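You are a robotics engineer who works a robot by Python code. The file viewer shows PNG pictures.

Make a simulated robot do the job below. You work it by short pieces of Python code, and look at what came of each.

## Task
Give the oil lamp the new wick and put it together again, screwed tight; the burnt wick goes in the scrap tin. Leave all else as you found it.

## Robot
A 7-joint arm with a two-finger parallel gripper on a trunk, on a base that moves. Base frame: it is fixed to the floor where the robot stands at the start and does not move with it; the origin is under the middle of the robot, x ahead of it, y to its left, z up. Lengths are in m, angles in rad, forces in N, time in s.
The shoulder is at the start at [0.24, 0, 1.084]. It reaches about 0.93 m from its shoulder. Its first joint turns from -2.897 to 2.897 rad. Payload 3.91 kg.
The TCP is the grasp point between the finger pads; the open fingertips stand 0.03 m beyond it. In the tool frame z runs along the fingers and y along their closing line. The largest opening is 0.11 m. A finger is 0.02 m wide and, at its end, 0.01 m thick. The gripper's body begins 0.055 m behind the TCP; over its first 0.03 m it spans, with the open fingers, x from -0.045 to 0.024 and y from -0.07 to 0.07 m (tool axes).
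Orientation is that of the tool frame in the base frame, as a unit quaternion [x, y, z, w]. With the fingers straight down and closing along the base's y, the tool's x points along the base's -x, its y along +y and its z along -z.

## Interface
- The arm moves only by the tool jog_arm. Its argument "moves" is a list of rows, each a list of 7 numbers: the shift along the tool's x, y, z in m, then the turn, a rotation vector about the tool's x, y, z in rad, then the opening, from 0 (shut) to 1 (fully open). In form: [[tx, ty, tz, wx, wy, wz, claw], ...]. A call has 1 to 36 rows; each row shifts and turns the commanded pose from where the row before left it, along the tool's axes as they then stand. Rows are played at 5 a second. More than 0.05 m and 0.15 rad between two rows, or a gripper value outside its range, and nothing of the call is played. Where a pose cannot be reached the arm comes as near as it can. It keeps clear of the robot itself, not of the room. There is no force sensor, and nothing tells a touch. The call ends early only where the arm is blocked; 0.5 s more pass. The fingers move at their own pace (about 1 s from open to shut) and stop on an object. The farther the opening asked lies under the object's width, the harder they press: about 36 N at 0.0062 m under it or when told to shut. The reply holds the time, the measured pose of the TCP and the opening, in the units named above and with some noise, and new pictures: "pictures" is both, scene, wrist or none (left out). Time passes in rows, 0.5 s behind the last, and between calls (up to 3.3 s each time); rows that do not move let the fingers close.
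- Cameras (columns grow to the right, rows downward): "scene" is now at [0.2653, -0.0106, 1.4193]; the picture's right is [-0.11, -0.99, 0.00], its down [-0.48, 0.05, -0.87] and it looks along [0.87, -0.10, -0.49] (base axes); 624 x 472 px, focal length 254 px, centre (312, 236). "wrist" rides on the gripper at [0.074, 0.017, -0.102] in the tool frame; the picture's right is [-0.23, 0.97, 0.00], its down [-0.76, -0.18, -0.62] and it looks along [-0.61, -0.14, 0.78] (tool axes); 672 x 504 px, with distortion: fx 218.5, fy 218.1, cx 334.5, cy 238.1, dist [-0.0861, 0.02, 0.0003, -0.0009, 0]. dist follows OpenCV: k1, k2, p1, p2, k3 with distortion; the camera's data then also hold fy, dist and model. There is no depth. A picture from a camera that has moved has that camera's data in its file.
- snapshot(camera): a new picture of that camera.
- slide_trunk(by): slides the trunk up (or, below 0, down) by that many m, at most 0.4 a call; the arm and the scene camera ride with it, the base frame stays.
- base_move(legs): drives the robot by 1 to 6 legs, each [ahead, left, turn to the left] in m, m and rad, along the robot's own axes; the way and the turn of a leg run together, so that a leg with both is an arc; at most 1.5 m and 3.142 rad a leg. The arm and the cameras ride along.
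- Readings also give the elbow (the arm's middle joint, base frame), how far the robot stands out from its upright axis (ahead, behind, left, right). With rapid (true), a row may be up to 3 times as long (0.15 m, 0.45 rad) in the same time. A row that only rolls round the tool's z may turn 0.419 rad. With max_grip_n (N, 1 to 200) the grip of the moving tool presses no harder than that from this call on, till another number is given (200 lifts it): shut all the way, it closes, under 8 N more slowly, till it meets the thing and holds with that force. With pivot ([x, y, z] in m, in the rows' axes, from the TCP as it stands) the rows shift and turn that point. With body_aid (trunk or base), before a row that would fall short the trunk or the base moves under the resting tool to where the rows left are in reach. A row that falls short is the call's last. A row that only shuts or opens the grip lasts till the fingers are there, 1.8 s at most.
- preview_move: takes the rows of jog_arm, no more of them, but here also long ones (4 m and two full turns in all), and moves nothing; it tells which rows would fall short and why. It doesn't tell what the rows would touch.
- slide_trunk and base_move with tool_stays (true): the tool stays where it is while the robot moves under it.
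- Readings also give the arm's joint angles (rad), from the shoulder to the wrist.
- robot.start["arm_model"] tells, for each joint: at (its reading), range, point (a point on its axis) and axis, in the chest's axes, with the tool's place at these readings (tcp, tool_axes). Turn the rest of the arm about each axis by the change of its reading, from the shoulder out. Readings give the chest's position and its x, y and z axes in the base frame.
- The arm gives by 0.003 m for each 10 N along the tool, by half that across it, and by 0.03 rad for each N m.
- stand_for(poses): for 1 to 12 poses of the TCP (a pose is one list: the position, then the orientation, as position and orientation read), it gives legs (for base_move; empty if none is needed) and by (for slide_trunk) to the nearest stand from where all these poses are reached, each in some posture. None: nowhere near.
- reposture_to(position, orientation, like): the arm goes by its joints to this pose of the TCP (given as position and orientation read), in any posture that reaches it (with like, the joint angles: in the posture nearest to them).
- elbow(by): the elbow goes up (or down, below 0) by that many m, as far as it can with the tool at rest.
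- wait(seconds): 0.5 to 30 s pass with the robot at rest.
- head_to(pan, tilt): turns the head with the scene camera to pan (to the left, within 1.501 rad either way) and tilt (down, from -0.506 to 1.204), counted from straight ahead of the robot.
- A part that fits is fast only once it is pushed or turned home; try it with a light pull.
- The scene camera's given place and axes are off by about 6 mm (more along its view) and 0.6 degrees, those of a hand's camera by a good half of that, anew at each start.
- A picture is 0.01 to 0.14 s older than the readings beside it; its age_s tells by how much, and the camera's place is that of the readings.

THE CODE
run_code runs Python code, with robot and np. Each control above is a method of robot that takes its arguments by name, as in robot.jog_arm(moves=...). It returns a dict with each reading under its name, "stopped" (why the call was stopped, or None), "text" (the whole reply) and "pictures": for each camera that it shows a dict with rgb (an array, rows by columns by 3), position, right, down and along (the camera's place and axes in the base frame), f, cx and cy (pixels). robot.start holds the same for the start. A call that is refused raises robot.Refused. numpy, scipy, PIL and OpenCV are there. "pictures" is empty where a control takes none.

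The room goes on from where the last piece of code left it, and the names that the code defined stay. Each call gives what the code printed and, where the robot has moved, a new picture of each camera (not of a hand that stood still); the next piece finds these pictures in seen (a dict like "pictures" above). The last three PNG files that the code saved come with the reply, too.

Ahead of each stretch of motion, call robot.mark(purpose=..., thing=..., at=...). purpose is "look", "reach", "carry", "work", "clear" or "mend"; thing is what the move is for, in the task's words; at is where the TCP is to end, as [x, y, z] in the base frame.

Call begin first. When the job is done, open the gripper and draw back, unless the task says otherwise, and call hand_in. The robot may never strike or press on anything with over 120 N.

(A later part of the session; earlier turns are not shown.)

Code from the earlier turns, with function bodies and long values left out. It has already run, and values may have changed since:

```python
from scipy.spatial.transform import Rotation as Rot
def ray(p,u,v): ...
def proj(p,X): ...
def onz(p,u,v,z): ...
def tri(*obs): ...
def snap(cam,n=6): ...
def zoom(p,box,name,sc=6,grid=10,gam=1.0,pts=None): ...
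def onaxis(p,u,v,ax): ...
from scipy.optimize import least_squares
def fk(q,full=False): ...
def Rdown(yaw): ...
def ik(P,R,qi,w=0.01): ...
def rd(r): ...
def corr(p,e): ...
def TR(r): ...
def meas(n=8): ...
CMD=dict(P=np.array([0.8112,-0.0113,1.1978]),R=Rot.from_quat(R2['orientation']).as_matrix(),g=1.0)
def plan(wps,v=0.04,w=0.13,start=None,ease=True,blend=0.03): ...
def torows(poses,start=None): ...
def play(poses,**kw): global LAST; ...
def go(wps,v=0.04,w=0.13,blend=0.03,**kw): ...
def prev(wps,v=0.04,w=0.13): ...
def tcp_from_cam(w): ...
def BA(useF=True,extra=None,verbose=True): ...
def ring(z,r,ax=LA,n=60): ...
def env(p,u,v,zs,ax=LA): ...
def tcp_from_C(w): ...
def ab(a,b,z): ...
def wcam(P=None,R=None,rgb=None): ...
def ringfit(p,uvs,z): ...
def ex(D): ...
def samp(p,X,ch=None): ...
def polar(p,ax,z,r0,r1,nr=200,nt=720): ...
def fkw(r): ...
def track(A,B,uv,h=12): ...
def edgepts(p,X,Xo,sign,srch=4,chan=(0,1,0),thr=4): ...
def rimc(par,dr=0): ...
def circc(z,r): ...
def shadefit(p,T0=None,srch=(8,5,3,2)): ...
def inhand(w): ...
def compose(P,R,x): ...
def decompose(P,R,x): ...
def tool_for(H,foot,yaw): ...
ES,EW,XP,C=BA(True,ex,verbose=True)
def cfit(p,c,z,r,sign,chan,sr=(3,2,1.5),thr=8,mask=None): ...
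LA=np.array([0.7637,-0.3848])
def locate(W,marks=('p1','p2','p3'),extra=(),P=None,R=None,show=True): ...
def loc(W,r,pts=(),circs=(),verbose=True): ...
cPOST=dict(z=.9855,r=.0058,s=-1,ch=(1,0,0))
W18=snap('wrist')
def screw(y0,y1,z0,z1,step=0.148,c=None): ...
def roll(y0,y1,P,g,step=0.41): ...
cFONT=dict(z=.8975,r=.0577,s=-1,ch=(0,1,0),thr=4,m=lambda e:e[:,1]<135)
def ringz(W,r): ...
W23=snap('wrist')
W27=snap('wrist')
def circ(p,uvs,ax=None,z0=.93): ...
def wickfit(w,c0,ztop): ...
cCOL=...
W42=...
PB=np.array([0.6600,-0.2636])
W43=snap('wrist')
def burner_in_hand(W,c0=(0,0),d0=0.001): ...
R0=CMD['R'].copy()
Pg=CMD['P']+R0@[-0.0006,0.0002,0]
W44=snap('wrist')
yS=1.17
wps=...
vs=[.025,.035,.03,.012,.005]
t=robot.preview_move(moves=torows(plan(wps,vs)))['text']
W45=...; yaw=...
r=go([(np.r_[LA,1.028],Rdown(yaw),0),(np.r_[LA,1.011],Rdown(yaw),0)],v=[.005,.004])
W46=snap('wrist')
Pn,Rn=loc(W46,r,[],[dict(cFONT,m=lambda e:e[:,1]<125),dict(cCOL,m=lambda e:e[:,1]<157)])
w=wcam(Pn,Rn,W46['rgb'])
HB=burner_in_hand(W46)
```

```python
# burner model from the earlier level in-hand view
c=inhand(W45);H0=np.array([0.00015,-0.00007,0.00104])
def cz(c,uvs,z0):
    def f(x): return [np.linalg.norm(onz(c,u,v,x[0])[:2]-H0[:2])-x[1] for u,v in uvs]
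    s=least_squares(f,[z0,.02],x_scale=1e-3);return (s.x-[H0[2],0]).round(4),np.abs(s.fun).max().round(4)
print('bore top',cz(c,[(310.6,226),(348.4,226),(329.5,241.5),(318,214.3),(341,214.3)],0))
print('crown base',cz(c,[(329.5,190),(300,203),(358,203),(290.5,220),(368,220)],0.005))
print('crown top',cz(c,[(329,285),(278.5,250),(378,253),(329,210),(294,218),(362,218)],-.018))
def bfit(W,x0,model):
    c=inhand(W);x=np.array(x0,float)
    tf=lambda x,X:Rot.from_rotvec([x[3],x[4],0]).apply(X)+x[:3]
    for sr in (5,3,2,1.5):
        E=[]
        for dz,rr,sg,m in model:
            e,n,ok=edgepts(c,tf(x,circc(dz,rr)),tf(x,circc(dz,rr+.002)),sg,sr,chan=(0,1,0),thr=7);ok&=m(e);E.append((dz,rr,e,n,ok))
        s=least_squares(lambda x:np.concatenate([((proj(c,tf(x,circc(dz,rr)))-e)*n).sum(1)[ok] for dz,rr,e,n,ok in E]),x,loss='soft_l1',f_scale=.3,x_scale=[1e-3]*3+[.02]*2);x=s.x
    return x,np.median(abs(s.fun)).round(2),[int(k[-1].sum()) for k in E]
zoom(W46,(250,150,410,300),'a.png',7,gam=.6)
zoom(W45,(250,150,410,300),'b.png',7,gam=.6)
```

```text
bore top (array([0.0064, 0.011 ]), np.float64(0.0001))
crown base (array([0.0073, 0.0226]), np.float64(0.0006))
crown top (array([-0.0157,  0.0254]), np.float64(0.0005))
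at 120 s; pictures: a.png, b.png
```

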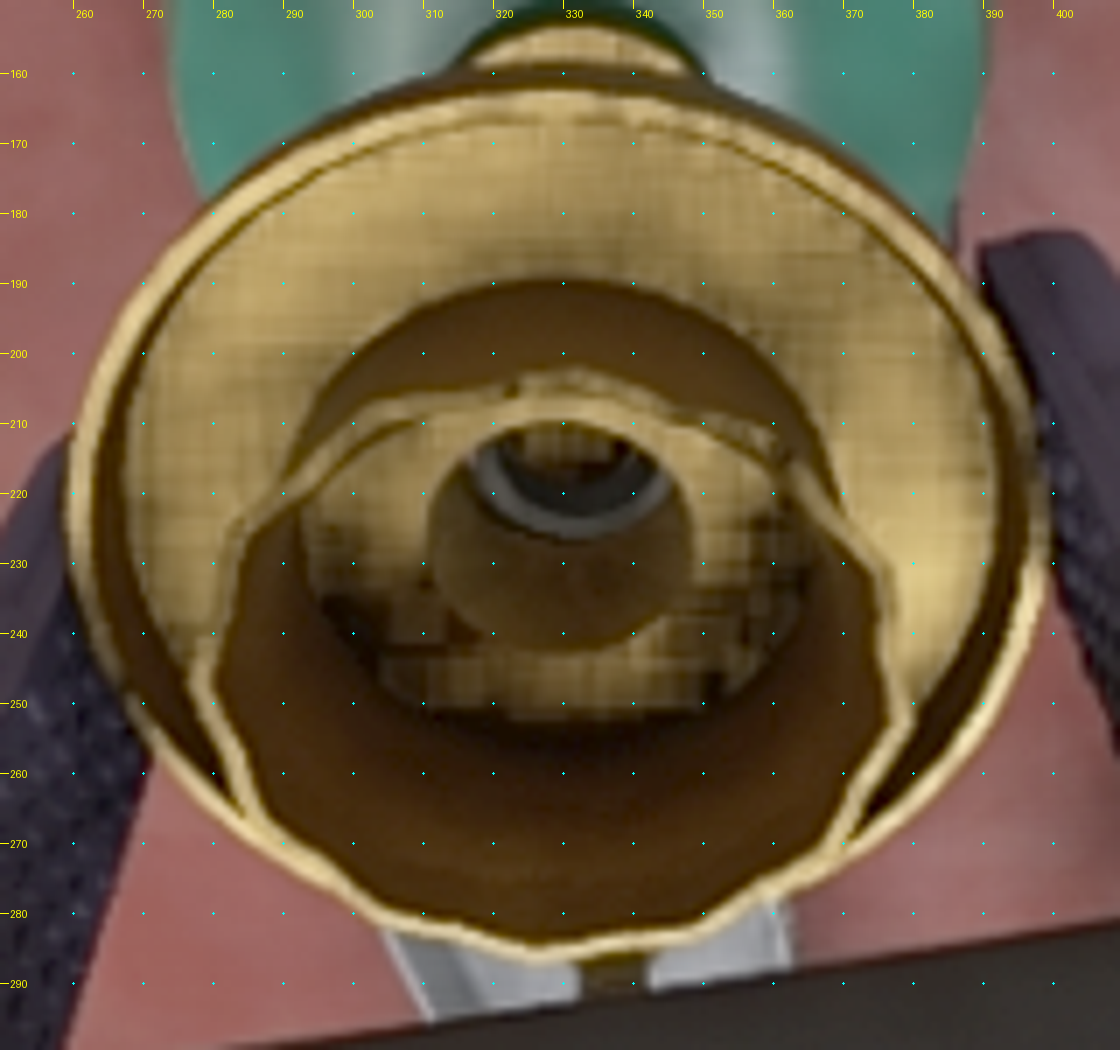

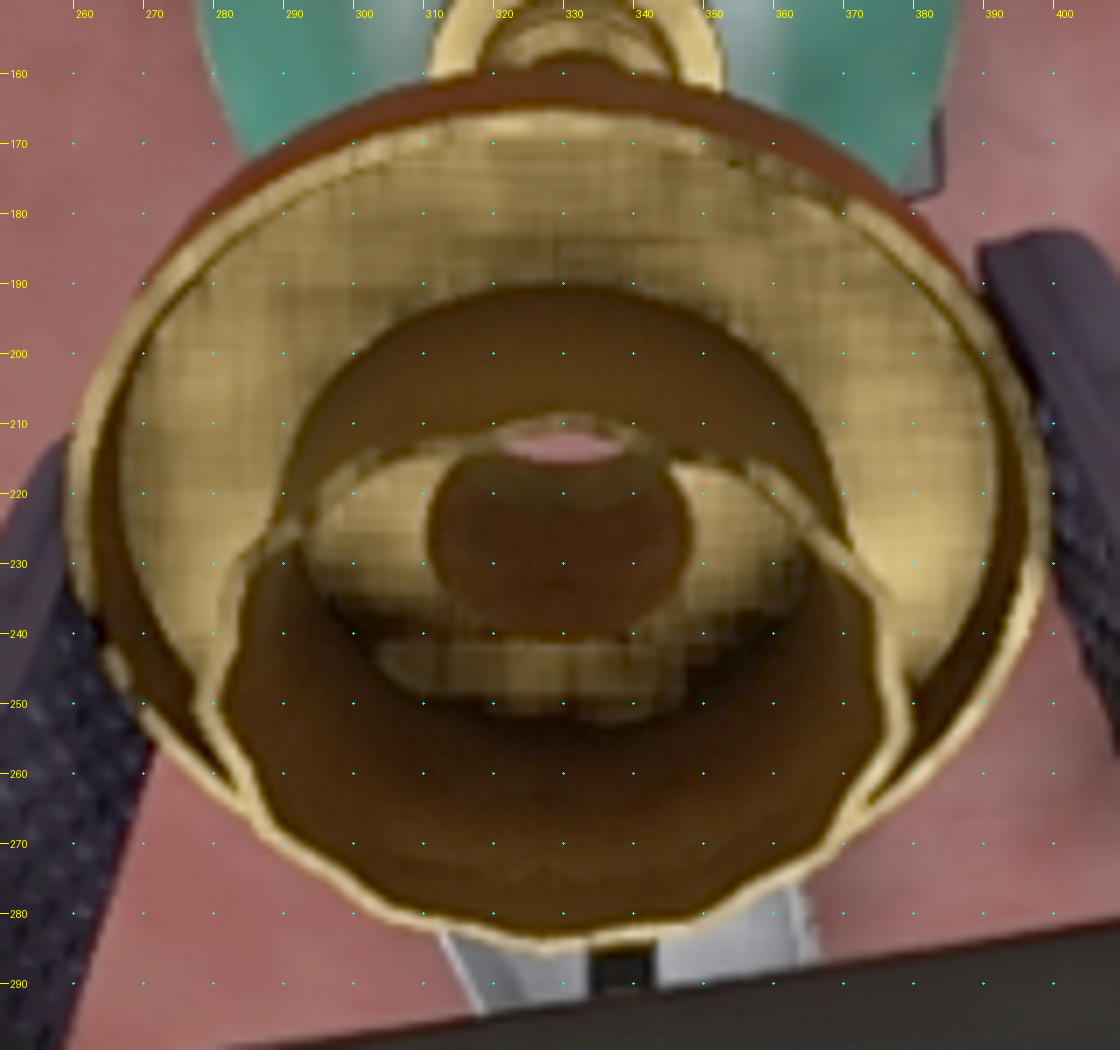

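```python
MB=[(0,.039,-1,lambda e:(e[:,1]<265)),(.0064,.011,1,lambda e:e[:,1]>216),(.0068,.0226,1,lambda e:e[:,1]<212)]
print('level ref',bfit(W45,[*H0,0,0],MB))
for a in (-.1,.1): 
    xb=bfit(W46,[*H0,0,a],MB);print(xb)
xb=bfit(W46,[*H0,0,-.1],MB)[0]
Rb=Rn@Rot.from_rotvec([xb[3],xb[4],0]).as_matrix();Pb=Pn+Rn@xb[:3]
print('axis dir',Rb[:,2])
for d in [0,.0064,.025,.03,.041]:
    X=Pb+Rb[:,2]*d;print(d,X.round(4),'off in tool xy',(Rn.T@np.r_[X[:2]-LA,0])[:2].round(4))
for z in [.988]: print(ringfit(w,[(317,215),(322,223.5),(331.5,226.4),(341,223),(345.3,217)],z))
```

```text
level ref (array([2.82938113e-04, 1.35554169e-06, 8.81820333e-04, 3.61997107e-03,
       4.32978707e-03]), np.float64(0.21), [99, 80, 16])
(array([ 0.00067756,  0.00010392,  0.00080528,  0.01739686, -0.08863715]), np.float64(0.34), [98, 71, 42])
(array([ 0.0006762 ,  0.00010432,  0.00080544,  0.01751426, -0.08851774]), np.float64(0.34), [98, 71, 42])
axis dir [ 0.0480468   0.07101444 -0.99631745]
0 [ 0.762  -0.3882  1.0139] off in tool xy [0.0038 0.0002]
0.0064 [ 0.7624 -0.3878  1.0076] off in tool xy [0.0033 0.0001]
0.025 [ 0.7632 -0.3865  0.989 ] off in tool xy [ 0.0017 -0.0002]
0.03 [ 0.7635 -0.3861  0.984 ] off in tool xy [ 0.0013 -0.0003]
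0.041 [ 0.764  -0.3853  0.9731] off in tool xy [ 0.0004 -0.0005]
(array([ 0.76383277, -0.38453956,  0.00952349]), np.float64(0.00010096471691170734))
at 120 s; pictures: none, as the robot has not moved
```

```python
CMD['P']=CMD['P']+np.array([-0.0005,-0.0012,0])
def hand_for_burner(xb,zring,yaw,c=None):
    c=LA if c is None else c
    R=Rdown(yaw)@Rot.from_rotvec([0,xb[4]-0.004,0]).as_matrix().T
    return np.r_[c,zring]-R@xb[:3],R
Ph,Rh=hand_for_burner(xb,1.018,yaw)
robot.mark(purpose='mend',thing='lamp burner',at=Ph.tolist())
r=go([(CMD['P']+[0,0,.006],None,0),(Ph,Rh,0)],v=[.004,.002],w=.04)
W47=snap('wrist')
Pn,Rn=loc(W47,r,[],[dict(cFONT,m=lambda e:e[:,1]<125),dict(cCOL,m=lambda e:e[:,1]<157)]);w=wcam(Pn,Rn,W47['rgb'])
def brep(W,xb):
    x=bfit(W,xb,MB);print(x);xb=x[0]
    Rb=Rn@Rot.from_rotvec([xb[3]*0,xb[4]-.004,0]).as_matrix();Pb=Pn+Rn@xb[:3];print('axis dir',Rb[:,2].round(4))
    for d in [0,.027,.041]:
        X=Pb+Rb[:,2]*d;print(d,X.round(4),'off in tool xy',(Rdown(yaw).T@np.r_[X[:2]-LA,0]*1e3)[:2].round(1))
    return xb
xb=brep(W47,xb)
zoom(w,(240,60,420,300),'a.png',5,gam=.7,pts=proj(w,np.r_[ring(.9228,.0207,LA),ring(.988,.0102,LA),[XP['p1'],XP['p2'],XP['p3'],XP['p4']]]))
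```

```text
t 121.3 pos [ 0.7645 -0.3839  1.0185] err mm [ 0.4  0.3 -0.2] rot err [ 0.003 -0.002  0.006] gap 0.0773 q [-0.695, 1.731, 1.524, 1.915, -1.77, -1.477, -2.777] chest [0.308, -0.0438, 1.1616] stopped None
loc [ 0.7645 -0.3839  1.0181] -cmd mm [ 0.4  0.2 -0.7] rot [ 0.0029 -0.0009  0.006 ] vs readings [-0.3 -0.7 -0.4 -0.1 -0.   0. ]
  res [] [(33, 0.11), (14, 0.26)]
(array([ 7.25771185e-04,  2.58066440e-05,  7.45936864e-04,  1.81487833e-02,
       -9.97032862e-02]), np.float64(0.31), [97, 70, 40])
axis dir [ 0.0051  0.0131 -0.9999]
0 [ 0.7641 -0.3847  1.0174] off in tool xy [-0.3 -0.4]
0.027 [ 0.7643 -0.3843  0.9904] off in tool xy [-0.7 -0.3]
0.041 [ 0.7644 -0.3841  0.9764] off in tool xy [-0.9 -0.3]
at 121 s; pictures: scene, wrist, a.png
```

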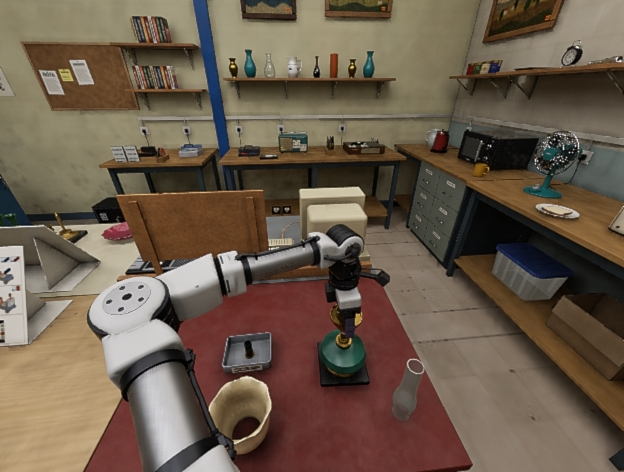

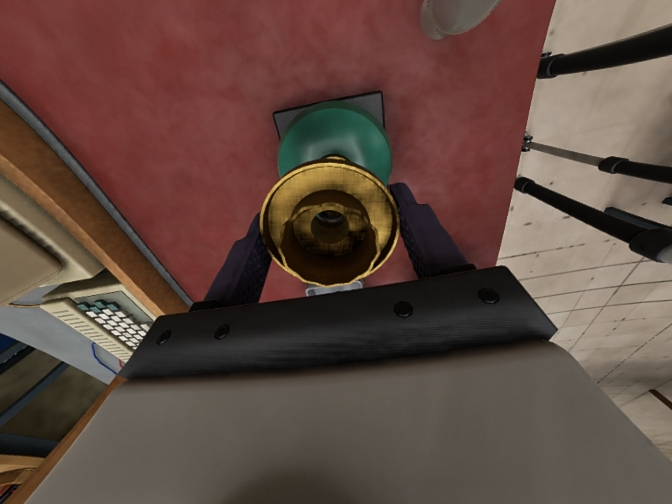

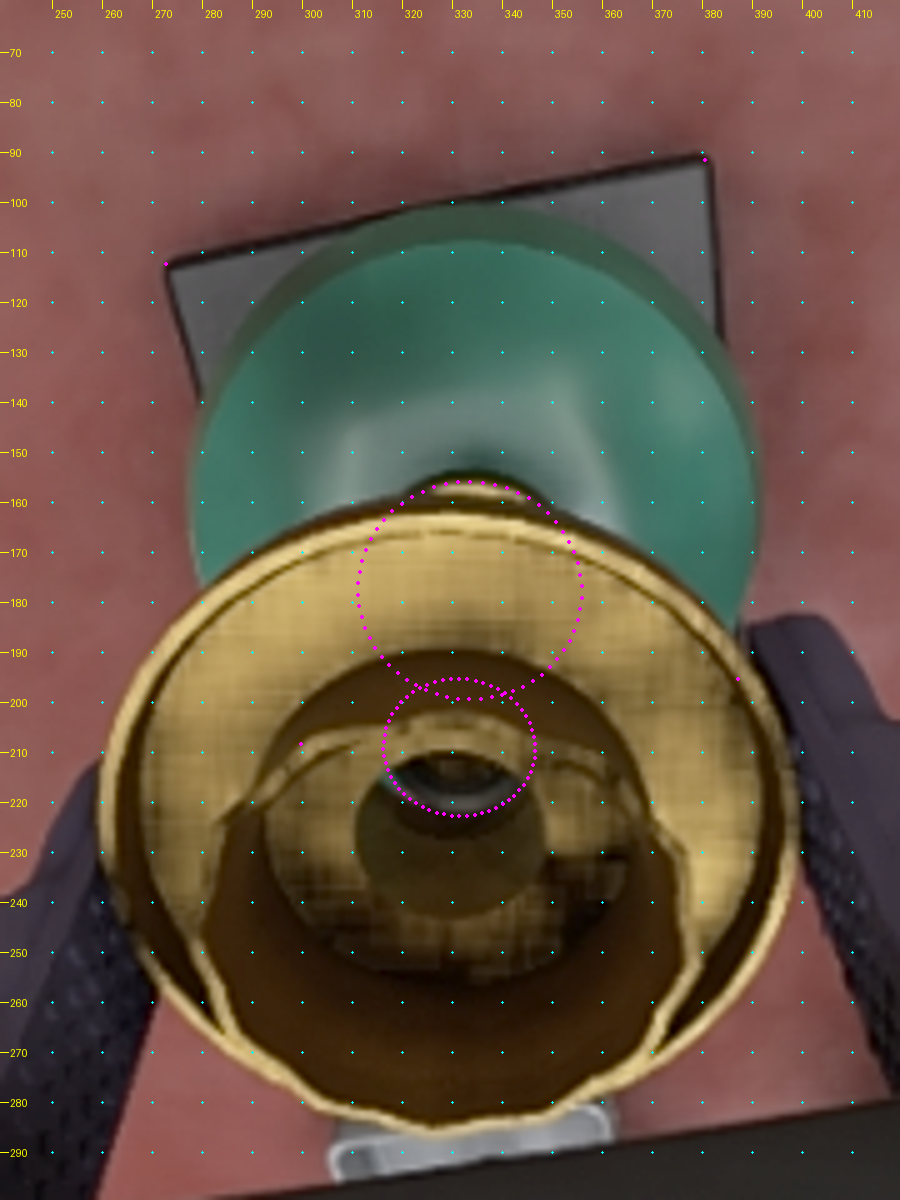

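```python
zoom(W47,(305,200,355,250),'a.png',20,gam=.5,grid=5)
zoom(W45,(305,200,355,250),'b.png',20,gam=.5,grid=5)
zoom(W42,(310,165,355,205),'c.png',20,gam=.4,grid=5)
for W in (W45,W46,W47): print(W['rgb'][212:232,329:332].mean(1).round().astype(int).tolist())
print(W42['rgb'][178:194,330:333].mean(1).round().astype(int).tolist())
```

```text
[[111, 69, 58], [117, 68, 63], [117, 70, 66], [90, 54, 47], [40, 16, 7], [30, 15, 3], [29, 17, 4], [28, 16, 4], [27, 16, 4], [25, 14, 3], [22, 11, 1], [22, 10, 1], [25, 11, 3], [25, 11, 2], [26, 10, 2], [26, 10, 2], [26, 11, 2], [26, 11, 2], [26, 10, 2], [25, 10, 2]]
[[43, 30, 10], [38, 26, 9], [34, 23, 8], [24, 15, 4], [15, 7, 0], [14, 8, 3], [11, 6, 3], [8, 5, 3], [8, 6, 4], [7, 7, 4], [7, 6, 4], [14, 13, 10], [30, 28, 25], [31, 28, 25], [22, 18, 14], [13, 7, 1], [22, 13, 4], [22, 12, 3], [21, 11, 2], [21, 11, 2]]
[[28, 19, 7], [27, 19, 7], [25, 18, 8], [19, 13, 5], [13, 9, 4], [12, 10, 6], [14, 12, 8], [33, 31, 26], [44, 42, 38], [46, 43, 38], [24, 19, 14], [13, 7, 2], [12, 7, 2], [10, 5, 1], [11, 5, 0], [14, 7, 0], [23, 14, 5], [25, 15, 4], [24, 14, 3], [24, 14, 2]]
[[4, 2, 2], [5, 2, 2], [6, 3, 2], [6, 2, 2], [5, 2, 2], [5, 2, 2], [5, 2, 2], [5, 2, 2], [4, 0, 0], [5, 2, 1], [7, 2, 1], [10, 2, 1], [12, 4, 2], [12, 3, 1], [10, 2, 0], [10, 2, 0]]
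at 121 s; pictures: a.png, b.png, c.png
```

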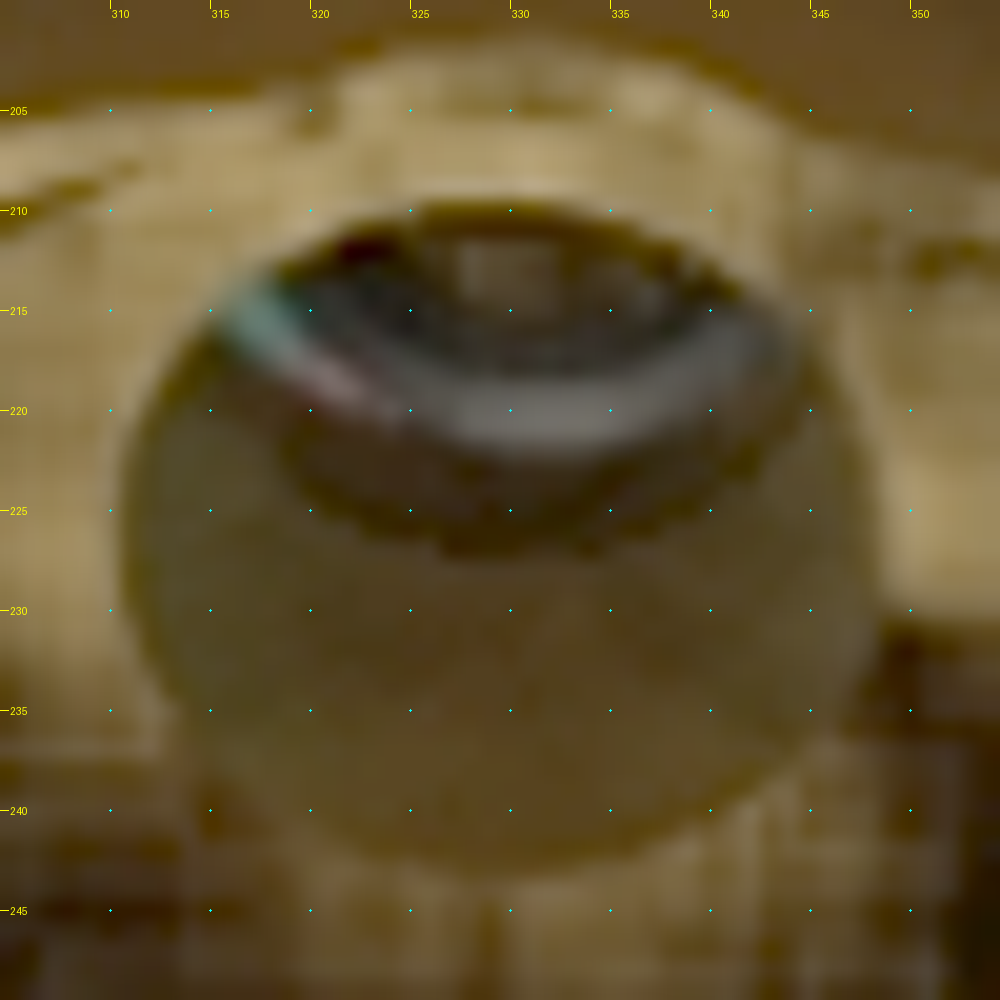

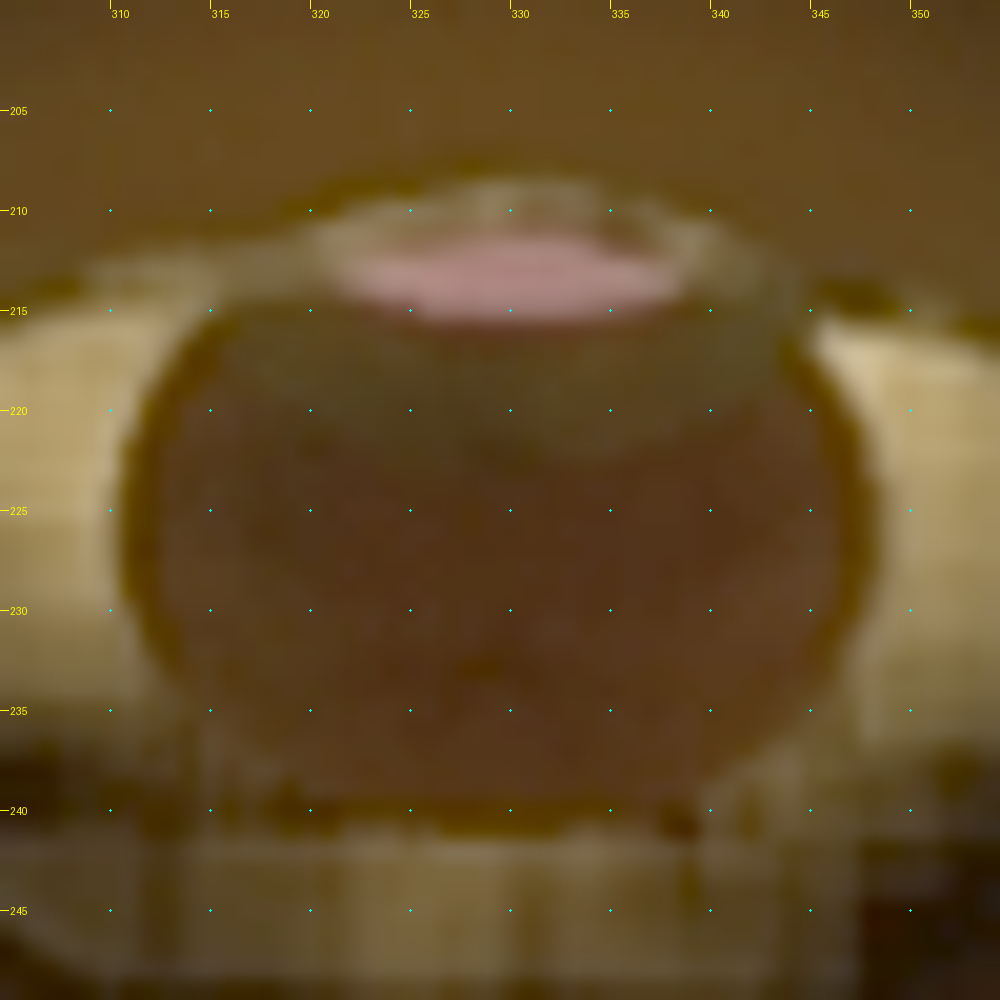

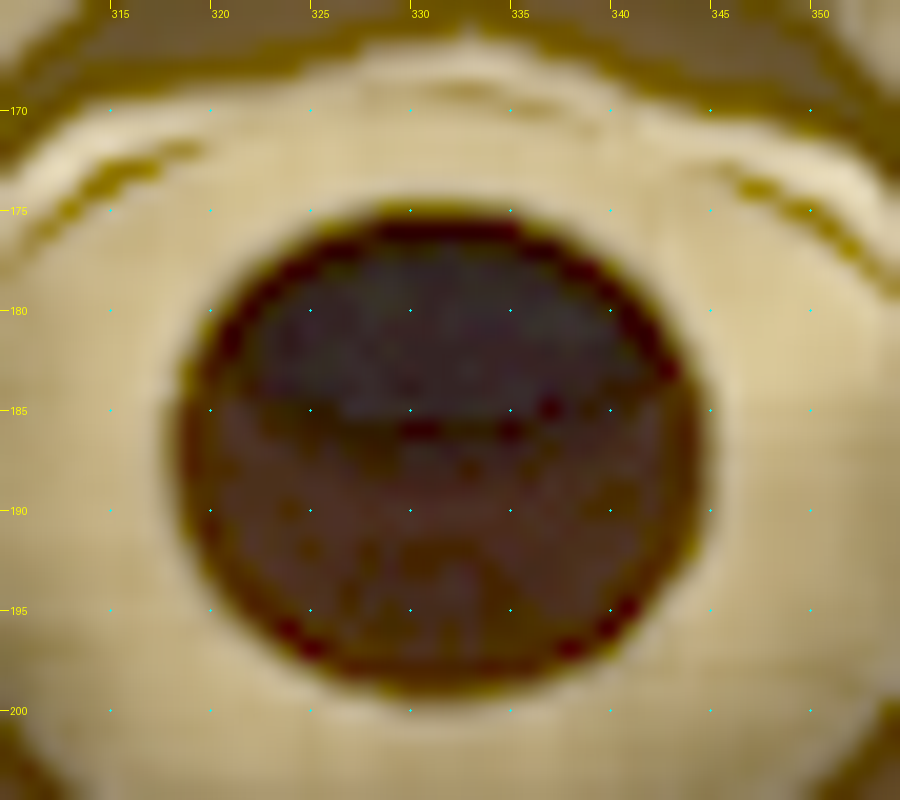

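```python
c=inhand(W45)
for z in [.026,.028,.030]: print('step r at depth',z-H0[2],[np.linalg.norm(onz(c,u,v,z)[:2]-H0[:2]).round(4) for u,v in [(330,222.7),(318,218.7),(342,219.3)]])
def arcfit(p,uvs,z,r,c0):
    X=np.array([onz(p,u,v,z) for u,v in uvs])
    s=least_squares(lambda x:np.linalg.norm(X[:,:2]-x,axis=1)-r,c0,x_scale=1e-3);return s.x,np.abs(s.fun).max().round(4)
Rv=Rdown(yaw)[:2,:2]
for ds in [.026,.028]:
    cs=arcfit(w,[(319,223.7),(324,226.2),(329.7,227.3),(336,226.3),(341.5,223.3)],1.0174-ds,.011,LA)
    print('step centre',ds,(Rv.T@(cs[0]-LA)*1e3).round(2),cs[1])
cw=arcfit(w,[(331.3,222.0),(325,220.5),(337,221.2),(342,218.3),(320,217)],.988,.0102,LA);print('wick outer',(Rv.T@(cw[0]-LA)*1e3).round(2),cw[1])
cw=arcfit(w,[(331.3,218.5),(326,217.3),(337,217.2),(340,215)],.988,.00775,LA);print('wick inner',(Rv.T@(cw[0]-LA)*1e3).round(2),cw[1])
```

```text
step r at depth 0.02496 [np.float64(0.0096), np.float64(0.0103), np.float64(0.0105)]
step r at depth 0.02696 [np.float64(0.011), np.float64(0.0113), np.float64(0.0115)]
step r at depth 0.02896 [np.float64(0.0123), np.float64(0.0123), np.float64(0.0125)]
step centre 0.026 [-0.69 -1.14] 0.0001
step centre 0.028 [-1.85 -1.48] 0.0001
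wick outer [0.55 0.26] 0.0
wick inner [0.88 0.12] 0.0
at 121 s; pictures: none, as the robot has not moved
```

```python
Pt=CMD['P']+Rdown(yaw)@[0.0013,0.0012,0]+[0,0,-.001]
r=play([(Pt,CMD['R'],0)])
W48=snap('wrist',10)
Pn,Rn=loc(W48,r,[],[dict(cFONT,m=lambda e:e[:,1]<130),dict(cCOL,m=lambda e:e[:,1]<159)]);w=wcam(Pn,Rn,W48['rgb'])
xb=brep(W48,xb)
zoom(W48,(305,200,355,250),'a.png',20,gam=.5,grid=5)
print(W48['rgb'][216:232,329:332].mean(1).round().astype(int).tolist())
```

```text
t 121.8 pos [ 0.7635 -0.3847  1.0173] err mm [ 1.   0.2 -0.4] rot err [ 0.002 -0.     0.006] gap 0.0773 q [-0.693, 1.73, 1.525, 1.916, -1.77, -1.475, -2.78] chest [0.308, -0.0438, 1.1616] stopped None
loc [ 0.7631 -0.3846  1.0178] -cmd mm [0.6 0.3 0.1] rot [0.0029 0.001  0.0062] vs readings [-0.4 -0.4  0.3 -0.2  0.1 -0. ]
  res [] [(36, 0.1), (6, 0.27)]
(array([ 7.10551049e-04,  3.35123314e-05,  7.08361548e-04,  1.82941762e-02,
       -9.97521374e-02]), np.float64(0.22), [95, 81, 35])
axis dir [ 0.0032  0.0131 -0.9999]
0 [ 0.7628 -0.3853  1.0172] off in tool xy [0.8 0.7]
0.027 [ 0.7629 -0.3849  0.9902] off in tool xy [0.4 0.7]
0.041 [ 0.7629 -0.3847  0.9762] off in tool xy [0.2 0.7]
[[26, 17, 6], [18, 11, 3], [13, 8, 3], [13, 11, 7], [12, 11, 8], [14, 12, 9], [17, 16, 13], [18, 16, 13], [15, 12, 9], [9, 5, 1], [9, 4, 0], [11, 5, 0], [19, 12, 5], [21, 12, 4], [20, 11, 2], [21, 11, 2]]
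at 122 s; pictures: scene, wrist, a.png
```

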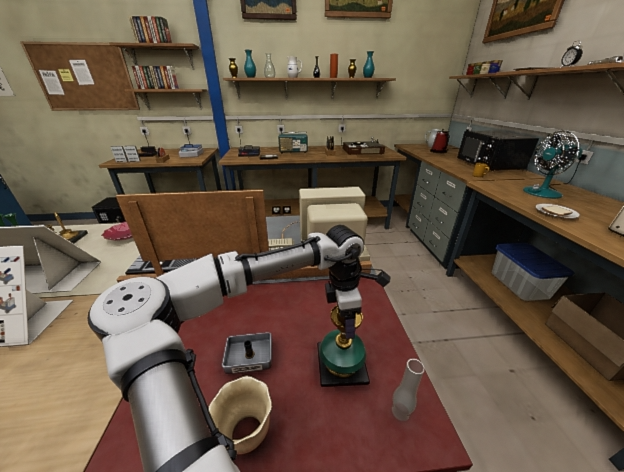

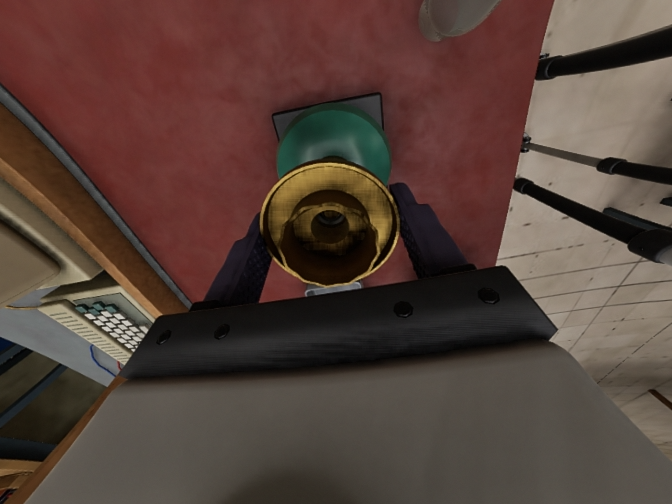

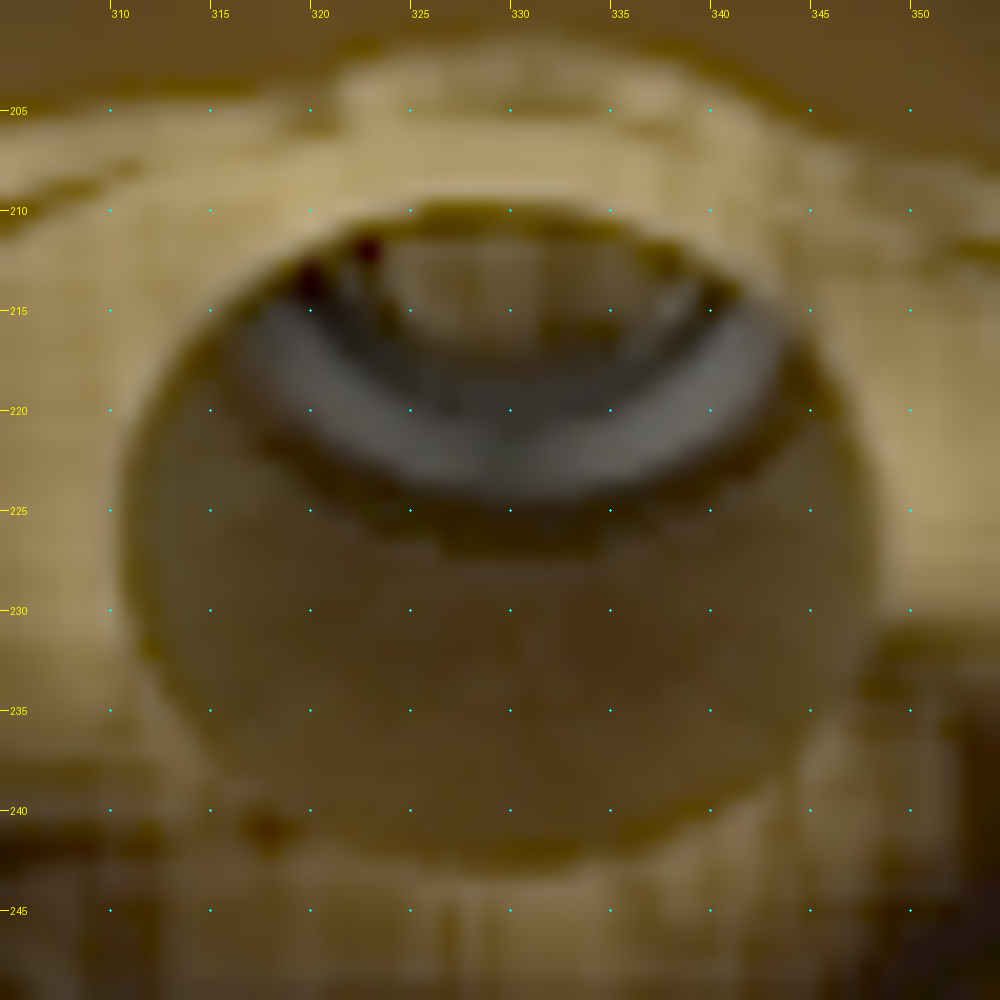

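```python
robot.mark(purpose='carry',thing='lamp burner',at=[*LA,0.973])
r=go([(CMD['P']+[0,0,-.0065],None,0)],v=.002)
W49=snap('wrist')
Pn,Rn=loc(W49,r,[],[dict(cFONT,m=lambda e:e[:,1]<130)]);w=wcam(Pn,Rn,W49['rgb'])
xb=brep(W49,xb)
zoom(W49,(305,200,355,250),'a.png',20,gam=.5,grid=5)
```

```text
t 123.0 pos [ 0.7626 -0.3836  1.0126] err mm [0.1 1.3 1.4] rot err [ 0.002 -0.     0.006] gap 0.0773 q [-0.693, 1.723, 1.532, 1.922, -1.761, -1.47, -2.782] chest [0.308, -0.0439, 1.1616] stopped None
loc [ 0.7624 -0.3845  1.0123] -cmd mm [-0.1  0.4  1. ] rot [0.0024 0.0011 0.005 ] vs readings [-0.3 -0.7 -0.  -0.2  0.1 -0. ]
  res [] [(35, 0.08)]
(array([ 8.67966760e-04,  5.83257424e-05,  7.68018387e-04,  1.38295817e-02,
       -8.66684809e-02]), np.float64(0.41), [99, 53, 53])
axis dir [-1.8e-03  6.0e-04 -1.0e+00]
0 [ 0.762  -0.3853  1.0116] off in tool xy [1.2 1.4]
0.027 [ 0.7619 -0.3853  0.9846] off in tool xy [1.2 1.4]
0.041 [ 0.7619 -0.3853  0.9706] off in tool xy [1.2 1.4]
at 123 s; pictures: scene, wrist, a.png
```

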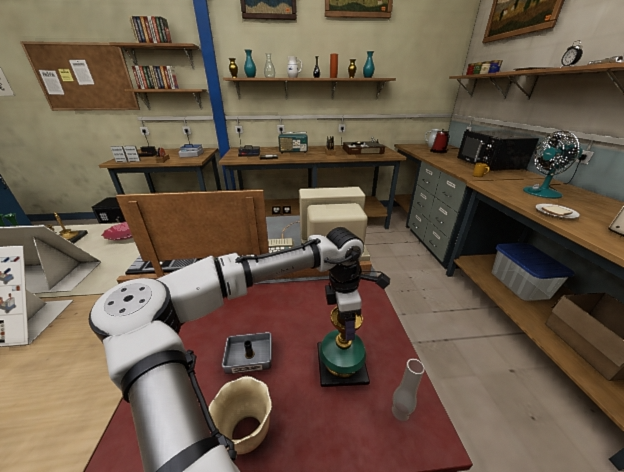

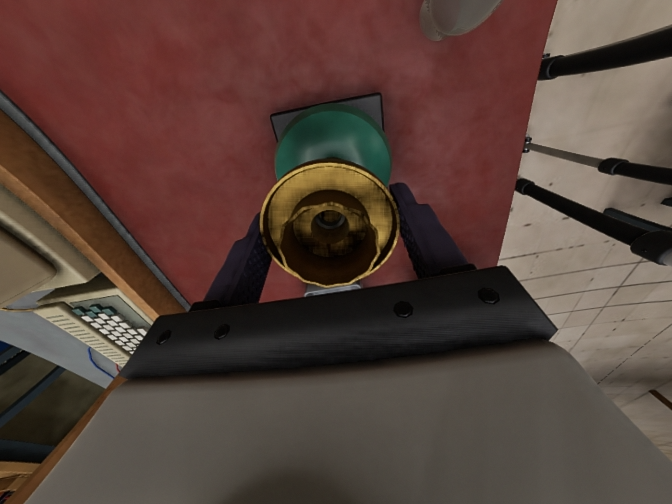

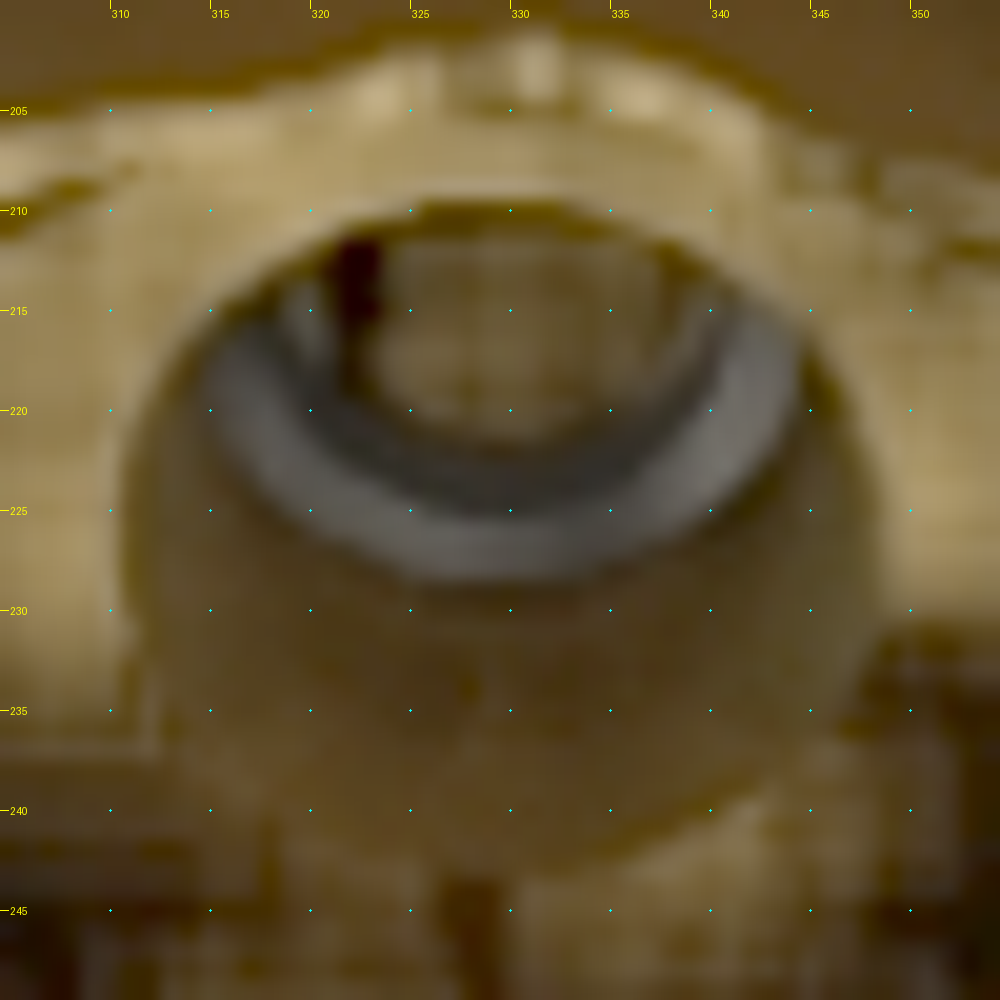

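```python
P0=CMD['P']+Rdown(yaw)@[-0.0006,-0.0007,0]
r=go([(P0+[0,0,-.028],None,0),(P0+[0,0,-.0365],None,0)],v=[.007,.003])
W50=snap('wrist')
Pn,Rn=loc(W50,r,[],[cFONT,cPOST]);w=wcam(Pn,Rn,W50['rgb'])
MB2=[MB[0],MB[2]]
MBs=MB;MB=MB2;xb=brep(W50,xb);MB=MBs
zoom(w,(240,60,420,300),'a.png',5,gam=.7,pts=proj(w,np.r_[ring(.9855,.0058,LA),[XP['p1'],XP['p2'],XP['p3'],XP['p4']]]))
```

```text
t 125.2 pos [ 0.764  -0.3837  0.9747] err mm [ 0.6  0.9 -0. ] rot err [0.002 0.003 0.006] gap 0.0773 q [-0.691, 1.686, 1.6, 1.925, -1.703, -1.421, -2.78] chest [0.3071, -0.0449, 1.1574] stopped None
loc [ 0.7646 -0.3839  0.9739] -cmd mm [ 1.3  0.7 -0.8] rot [0.0045 0.0014 0.0064] vs readings [-0.  -0.6  0.3  0.7  0.   0. ]
  res [] [(36, 0.17), (129, 0.24)]
(array([ 9.37236921e-04,  9.81130035e-05,  1.21033362e-03, -3.12545499e-02,
       -3.00663670e-03]), np.float64(0.52), [94, 53])
axis dir [-0.0342 -0.0745 -0.9966]
0 [ 0.7641 -0.3848  0.9728] off in tool xy [-0.2 -0.4]
0.027 [ 0.7632 -0.3868  0.9459] off in tool xy [ 2.  -0.3]
0.041 [ 0.7627 -0.3879  0.932 ] off in tool xy [ 3.2 -0.3]
at 125 s; pictures: scene, wrist, a.png
```

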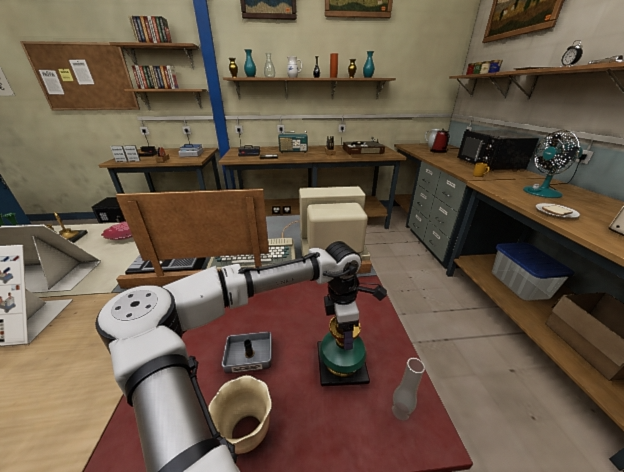

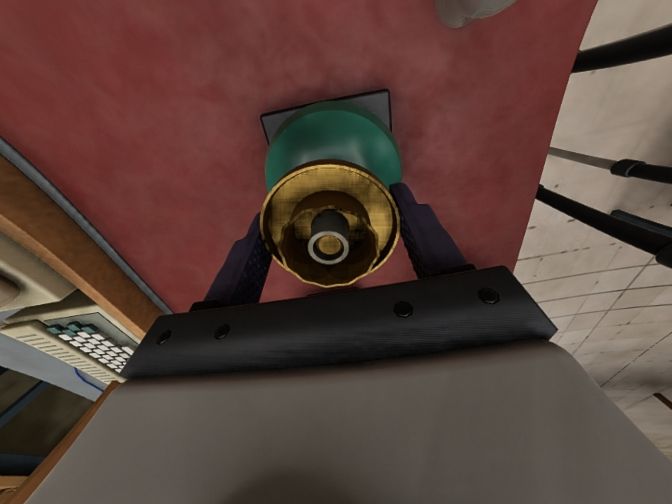

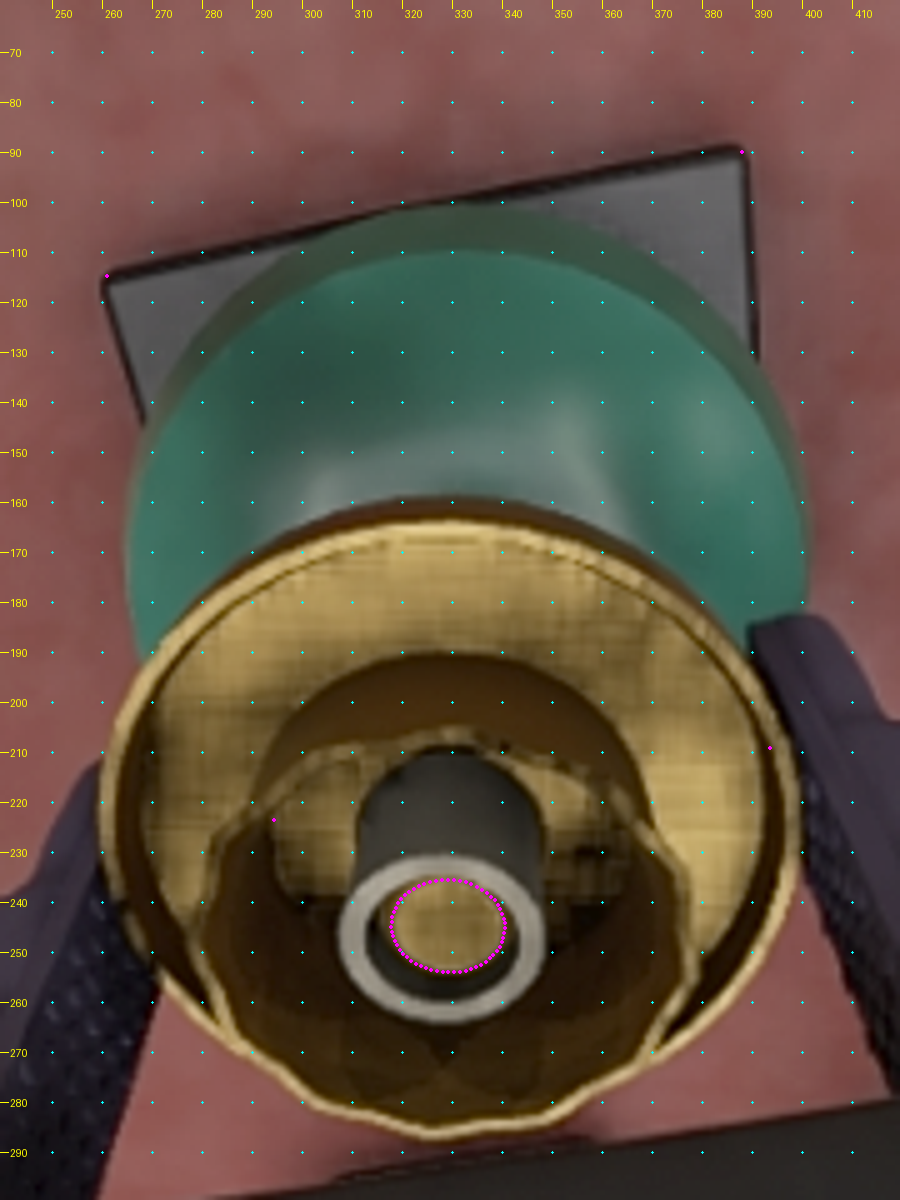

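```python
robot.mark(purpose='mend',thing='lamp burner',at=[*LA,0.972])
P0=CMD['P']+[0,0,-.001];R0=CMD['R'].copy()
play([(P0,R0,0),(P0,R0,0.84)]+plan([(np.r_[LA+[-.0004,-.0003],0.972],Rdown(yaw),.84)],w=.05,start=dict(P=P0,R=R0,g=.84)))
r=LAST;W51=snap('wrist')
Pn,Rn,w,z=ringz(W51,r)
print(burner_in_hand(W51),'axis in tool',Rn.T@(np.r_[LA,.968]-Pn))
zoom(w,(240,60,420,300),'a.png',5,gam=.7,pts=proj(w,np.r_[ring(.9855,.0058,LA),ring(z,.039,LA),ring(z+.0157,.0254,LA)]))
```

```text
t 127.0 pos [ 0.7659 -0.3851  0.9721] err mm [2.6 0.  0.1] rot err [0.002 0.004 0.007] gap 0.0921 q [-0.639, 1.717, 1.627, 1.906, -1.695, -1.471, -2.812] chest [0.3073, -0.045, 1.1575] stopped None
loc [ 0.7641 -0.3851  0.9717] -cmd mm [ 0.8  0.  -0.3] rot [0.0025 0.0036 0.0062] vs readings [-0.3 -0.  -0.1  0.6  0.1  0. ]
  res [] [(112, 0.18), (41, 0.15)]
ring top z 0.9718 in hand 0.0001
(array([-0.00036406,  0.00033587,  0.00031212]), np.float64(0.1), 84) axis in tool [-6.63199957e-05  4.70009597e-04  3.74402508e-03]
at 127 s; pictures: scene, wrist, a.png
```

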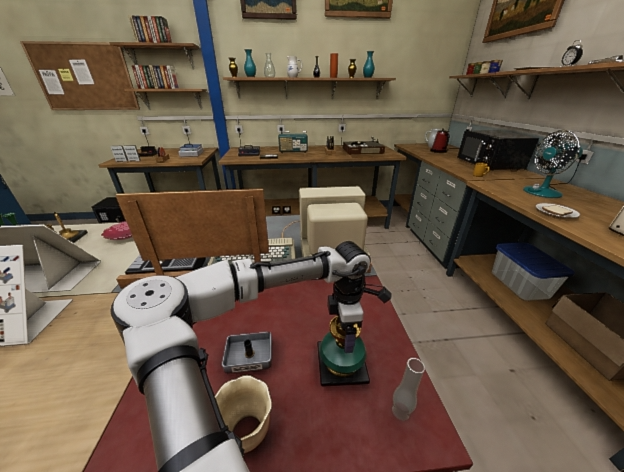

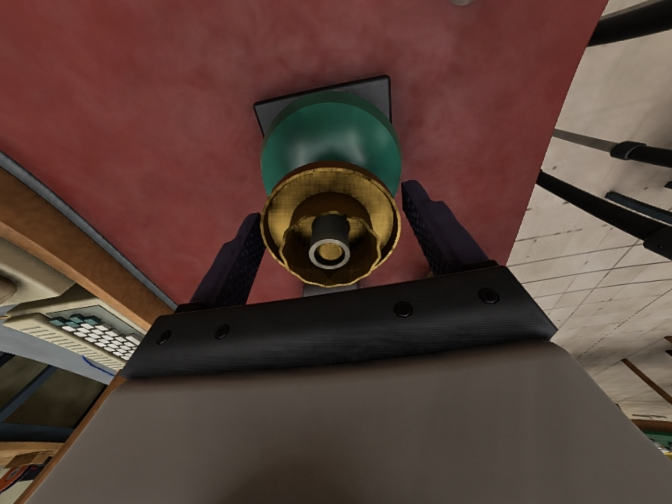

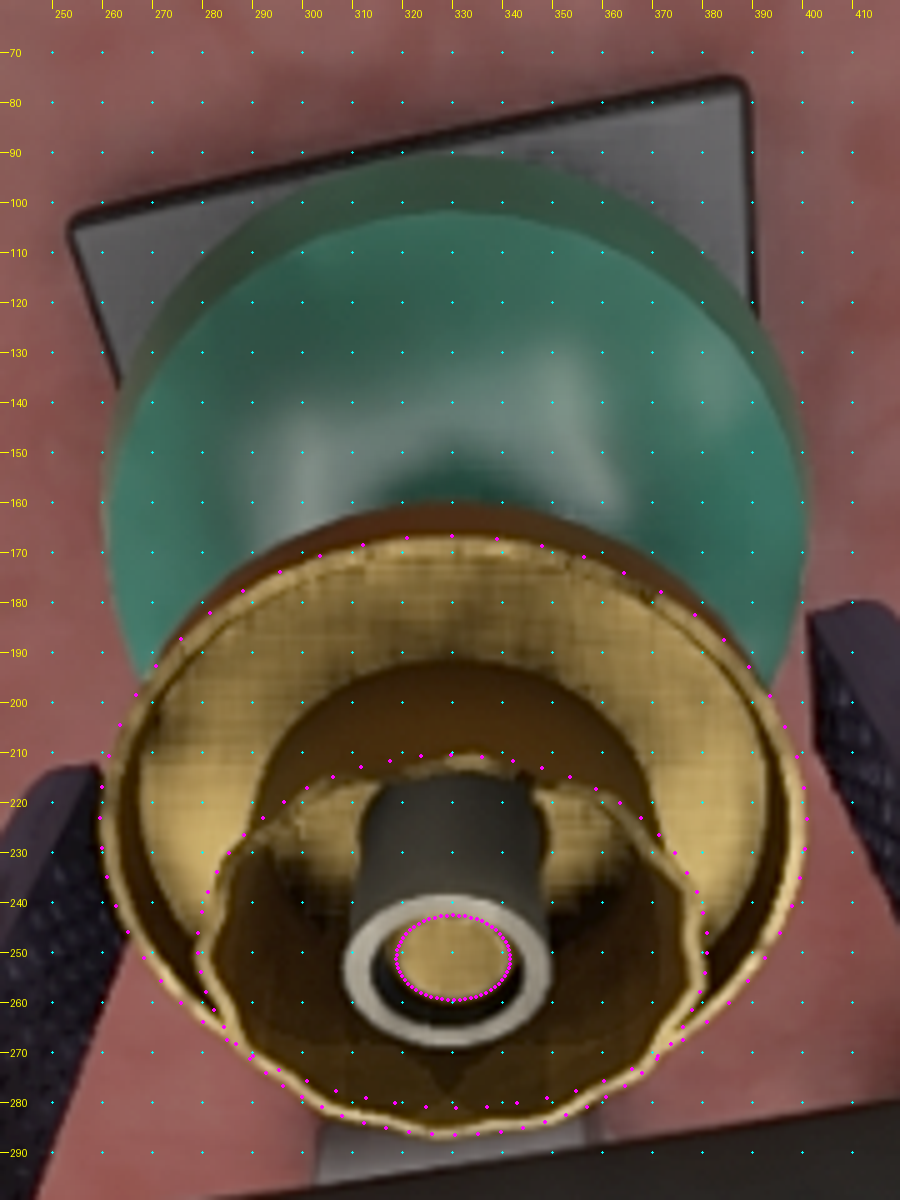

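```python
CMD['P']=CMD['P']+(Pn-CMD['P'])*.7;CMD['R']=Rot.from_rotvec([.0015,.002,0]).as_matrix()@CMD['R']
Pz=np.r_[LA,0.9718]
robot.mark(purpose='work',thing='lamp burner',at=[*LA,0.970])
r=play([(Pz,Rdown(yaw),0.76),(Pz,Rdown(yaw),0.0)],max_grip_n=200)
poses=screw(yaw,yaw-5.55,0.9702,0.9688,step=.149)
print(len(poses))
# one flowing call: 36 rows cover 5.2 rad
poses=screw(yaw,yaw-5.2,0.9702,0.9688,step=.149);print(len(poses))
r=play(poses);yaw-=5.2;TIN_=5.2
W52=snap('wrist');Pn,Rn,w,z=ringz(W52,r);print('expected',0.9718-TIN_*.000305)
zoom(w,(240,60,420,300),'a.png',4,gam=.7,pts=proj(w,np.r_[ring(.9855,.0058,LA),ring(z,.039,LA),[XP['p1'],XP['p2'],XP['p3'],XP['p4']]]))
```

```text
t 128.3 pos [ 0.7655 -0.3848  0.9721] err mm [1.8 0.  0.3] rot err [-0.001 -0.003  0.007] gap 0.0773 q [-0.641, 1.717, 1.627, 1.913, -1.688, -1.468, -2.817] chest [0.3073, -0.045, 1.1575] stopped None
39
36
t 136.3 pos [ 0.7637 -0.385   0.9704] err mm [ 0.  -0.2  1.6] rot err [ 0.    -0.004  0.001] gap 0.0773 q [-0.642, 1.606, 1.548, 1.915, -1.607, -1.581, 2.377] chest [0.3081, -0.0455, 1.1586] stopped None
loc [ 0.7635 -0.385   0.9705] -cmd mm [-0.2 -0.2  1.7] rot [ 0.0028 -0.0032  0.0012] vs readings [ 0.3  0.  -0.8  1.5  0.2 -0. ]
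  res [] [(129, 0.4), (40, 0.18)]
ring top z 0.9704 in hand -0.0001
expected 0.970214
at 136 s; pictures: scene, wrist, a.png
```

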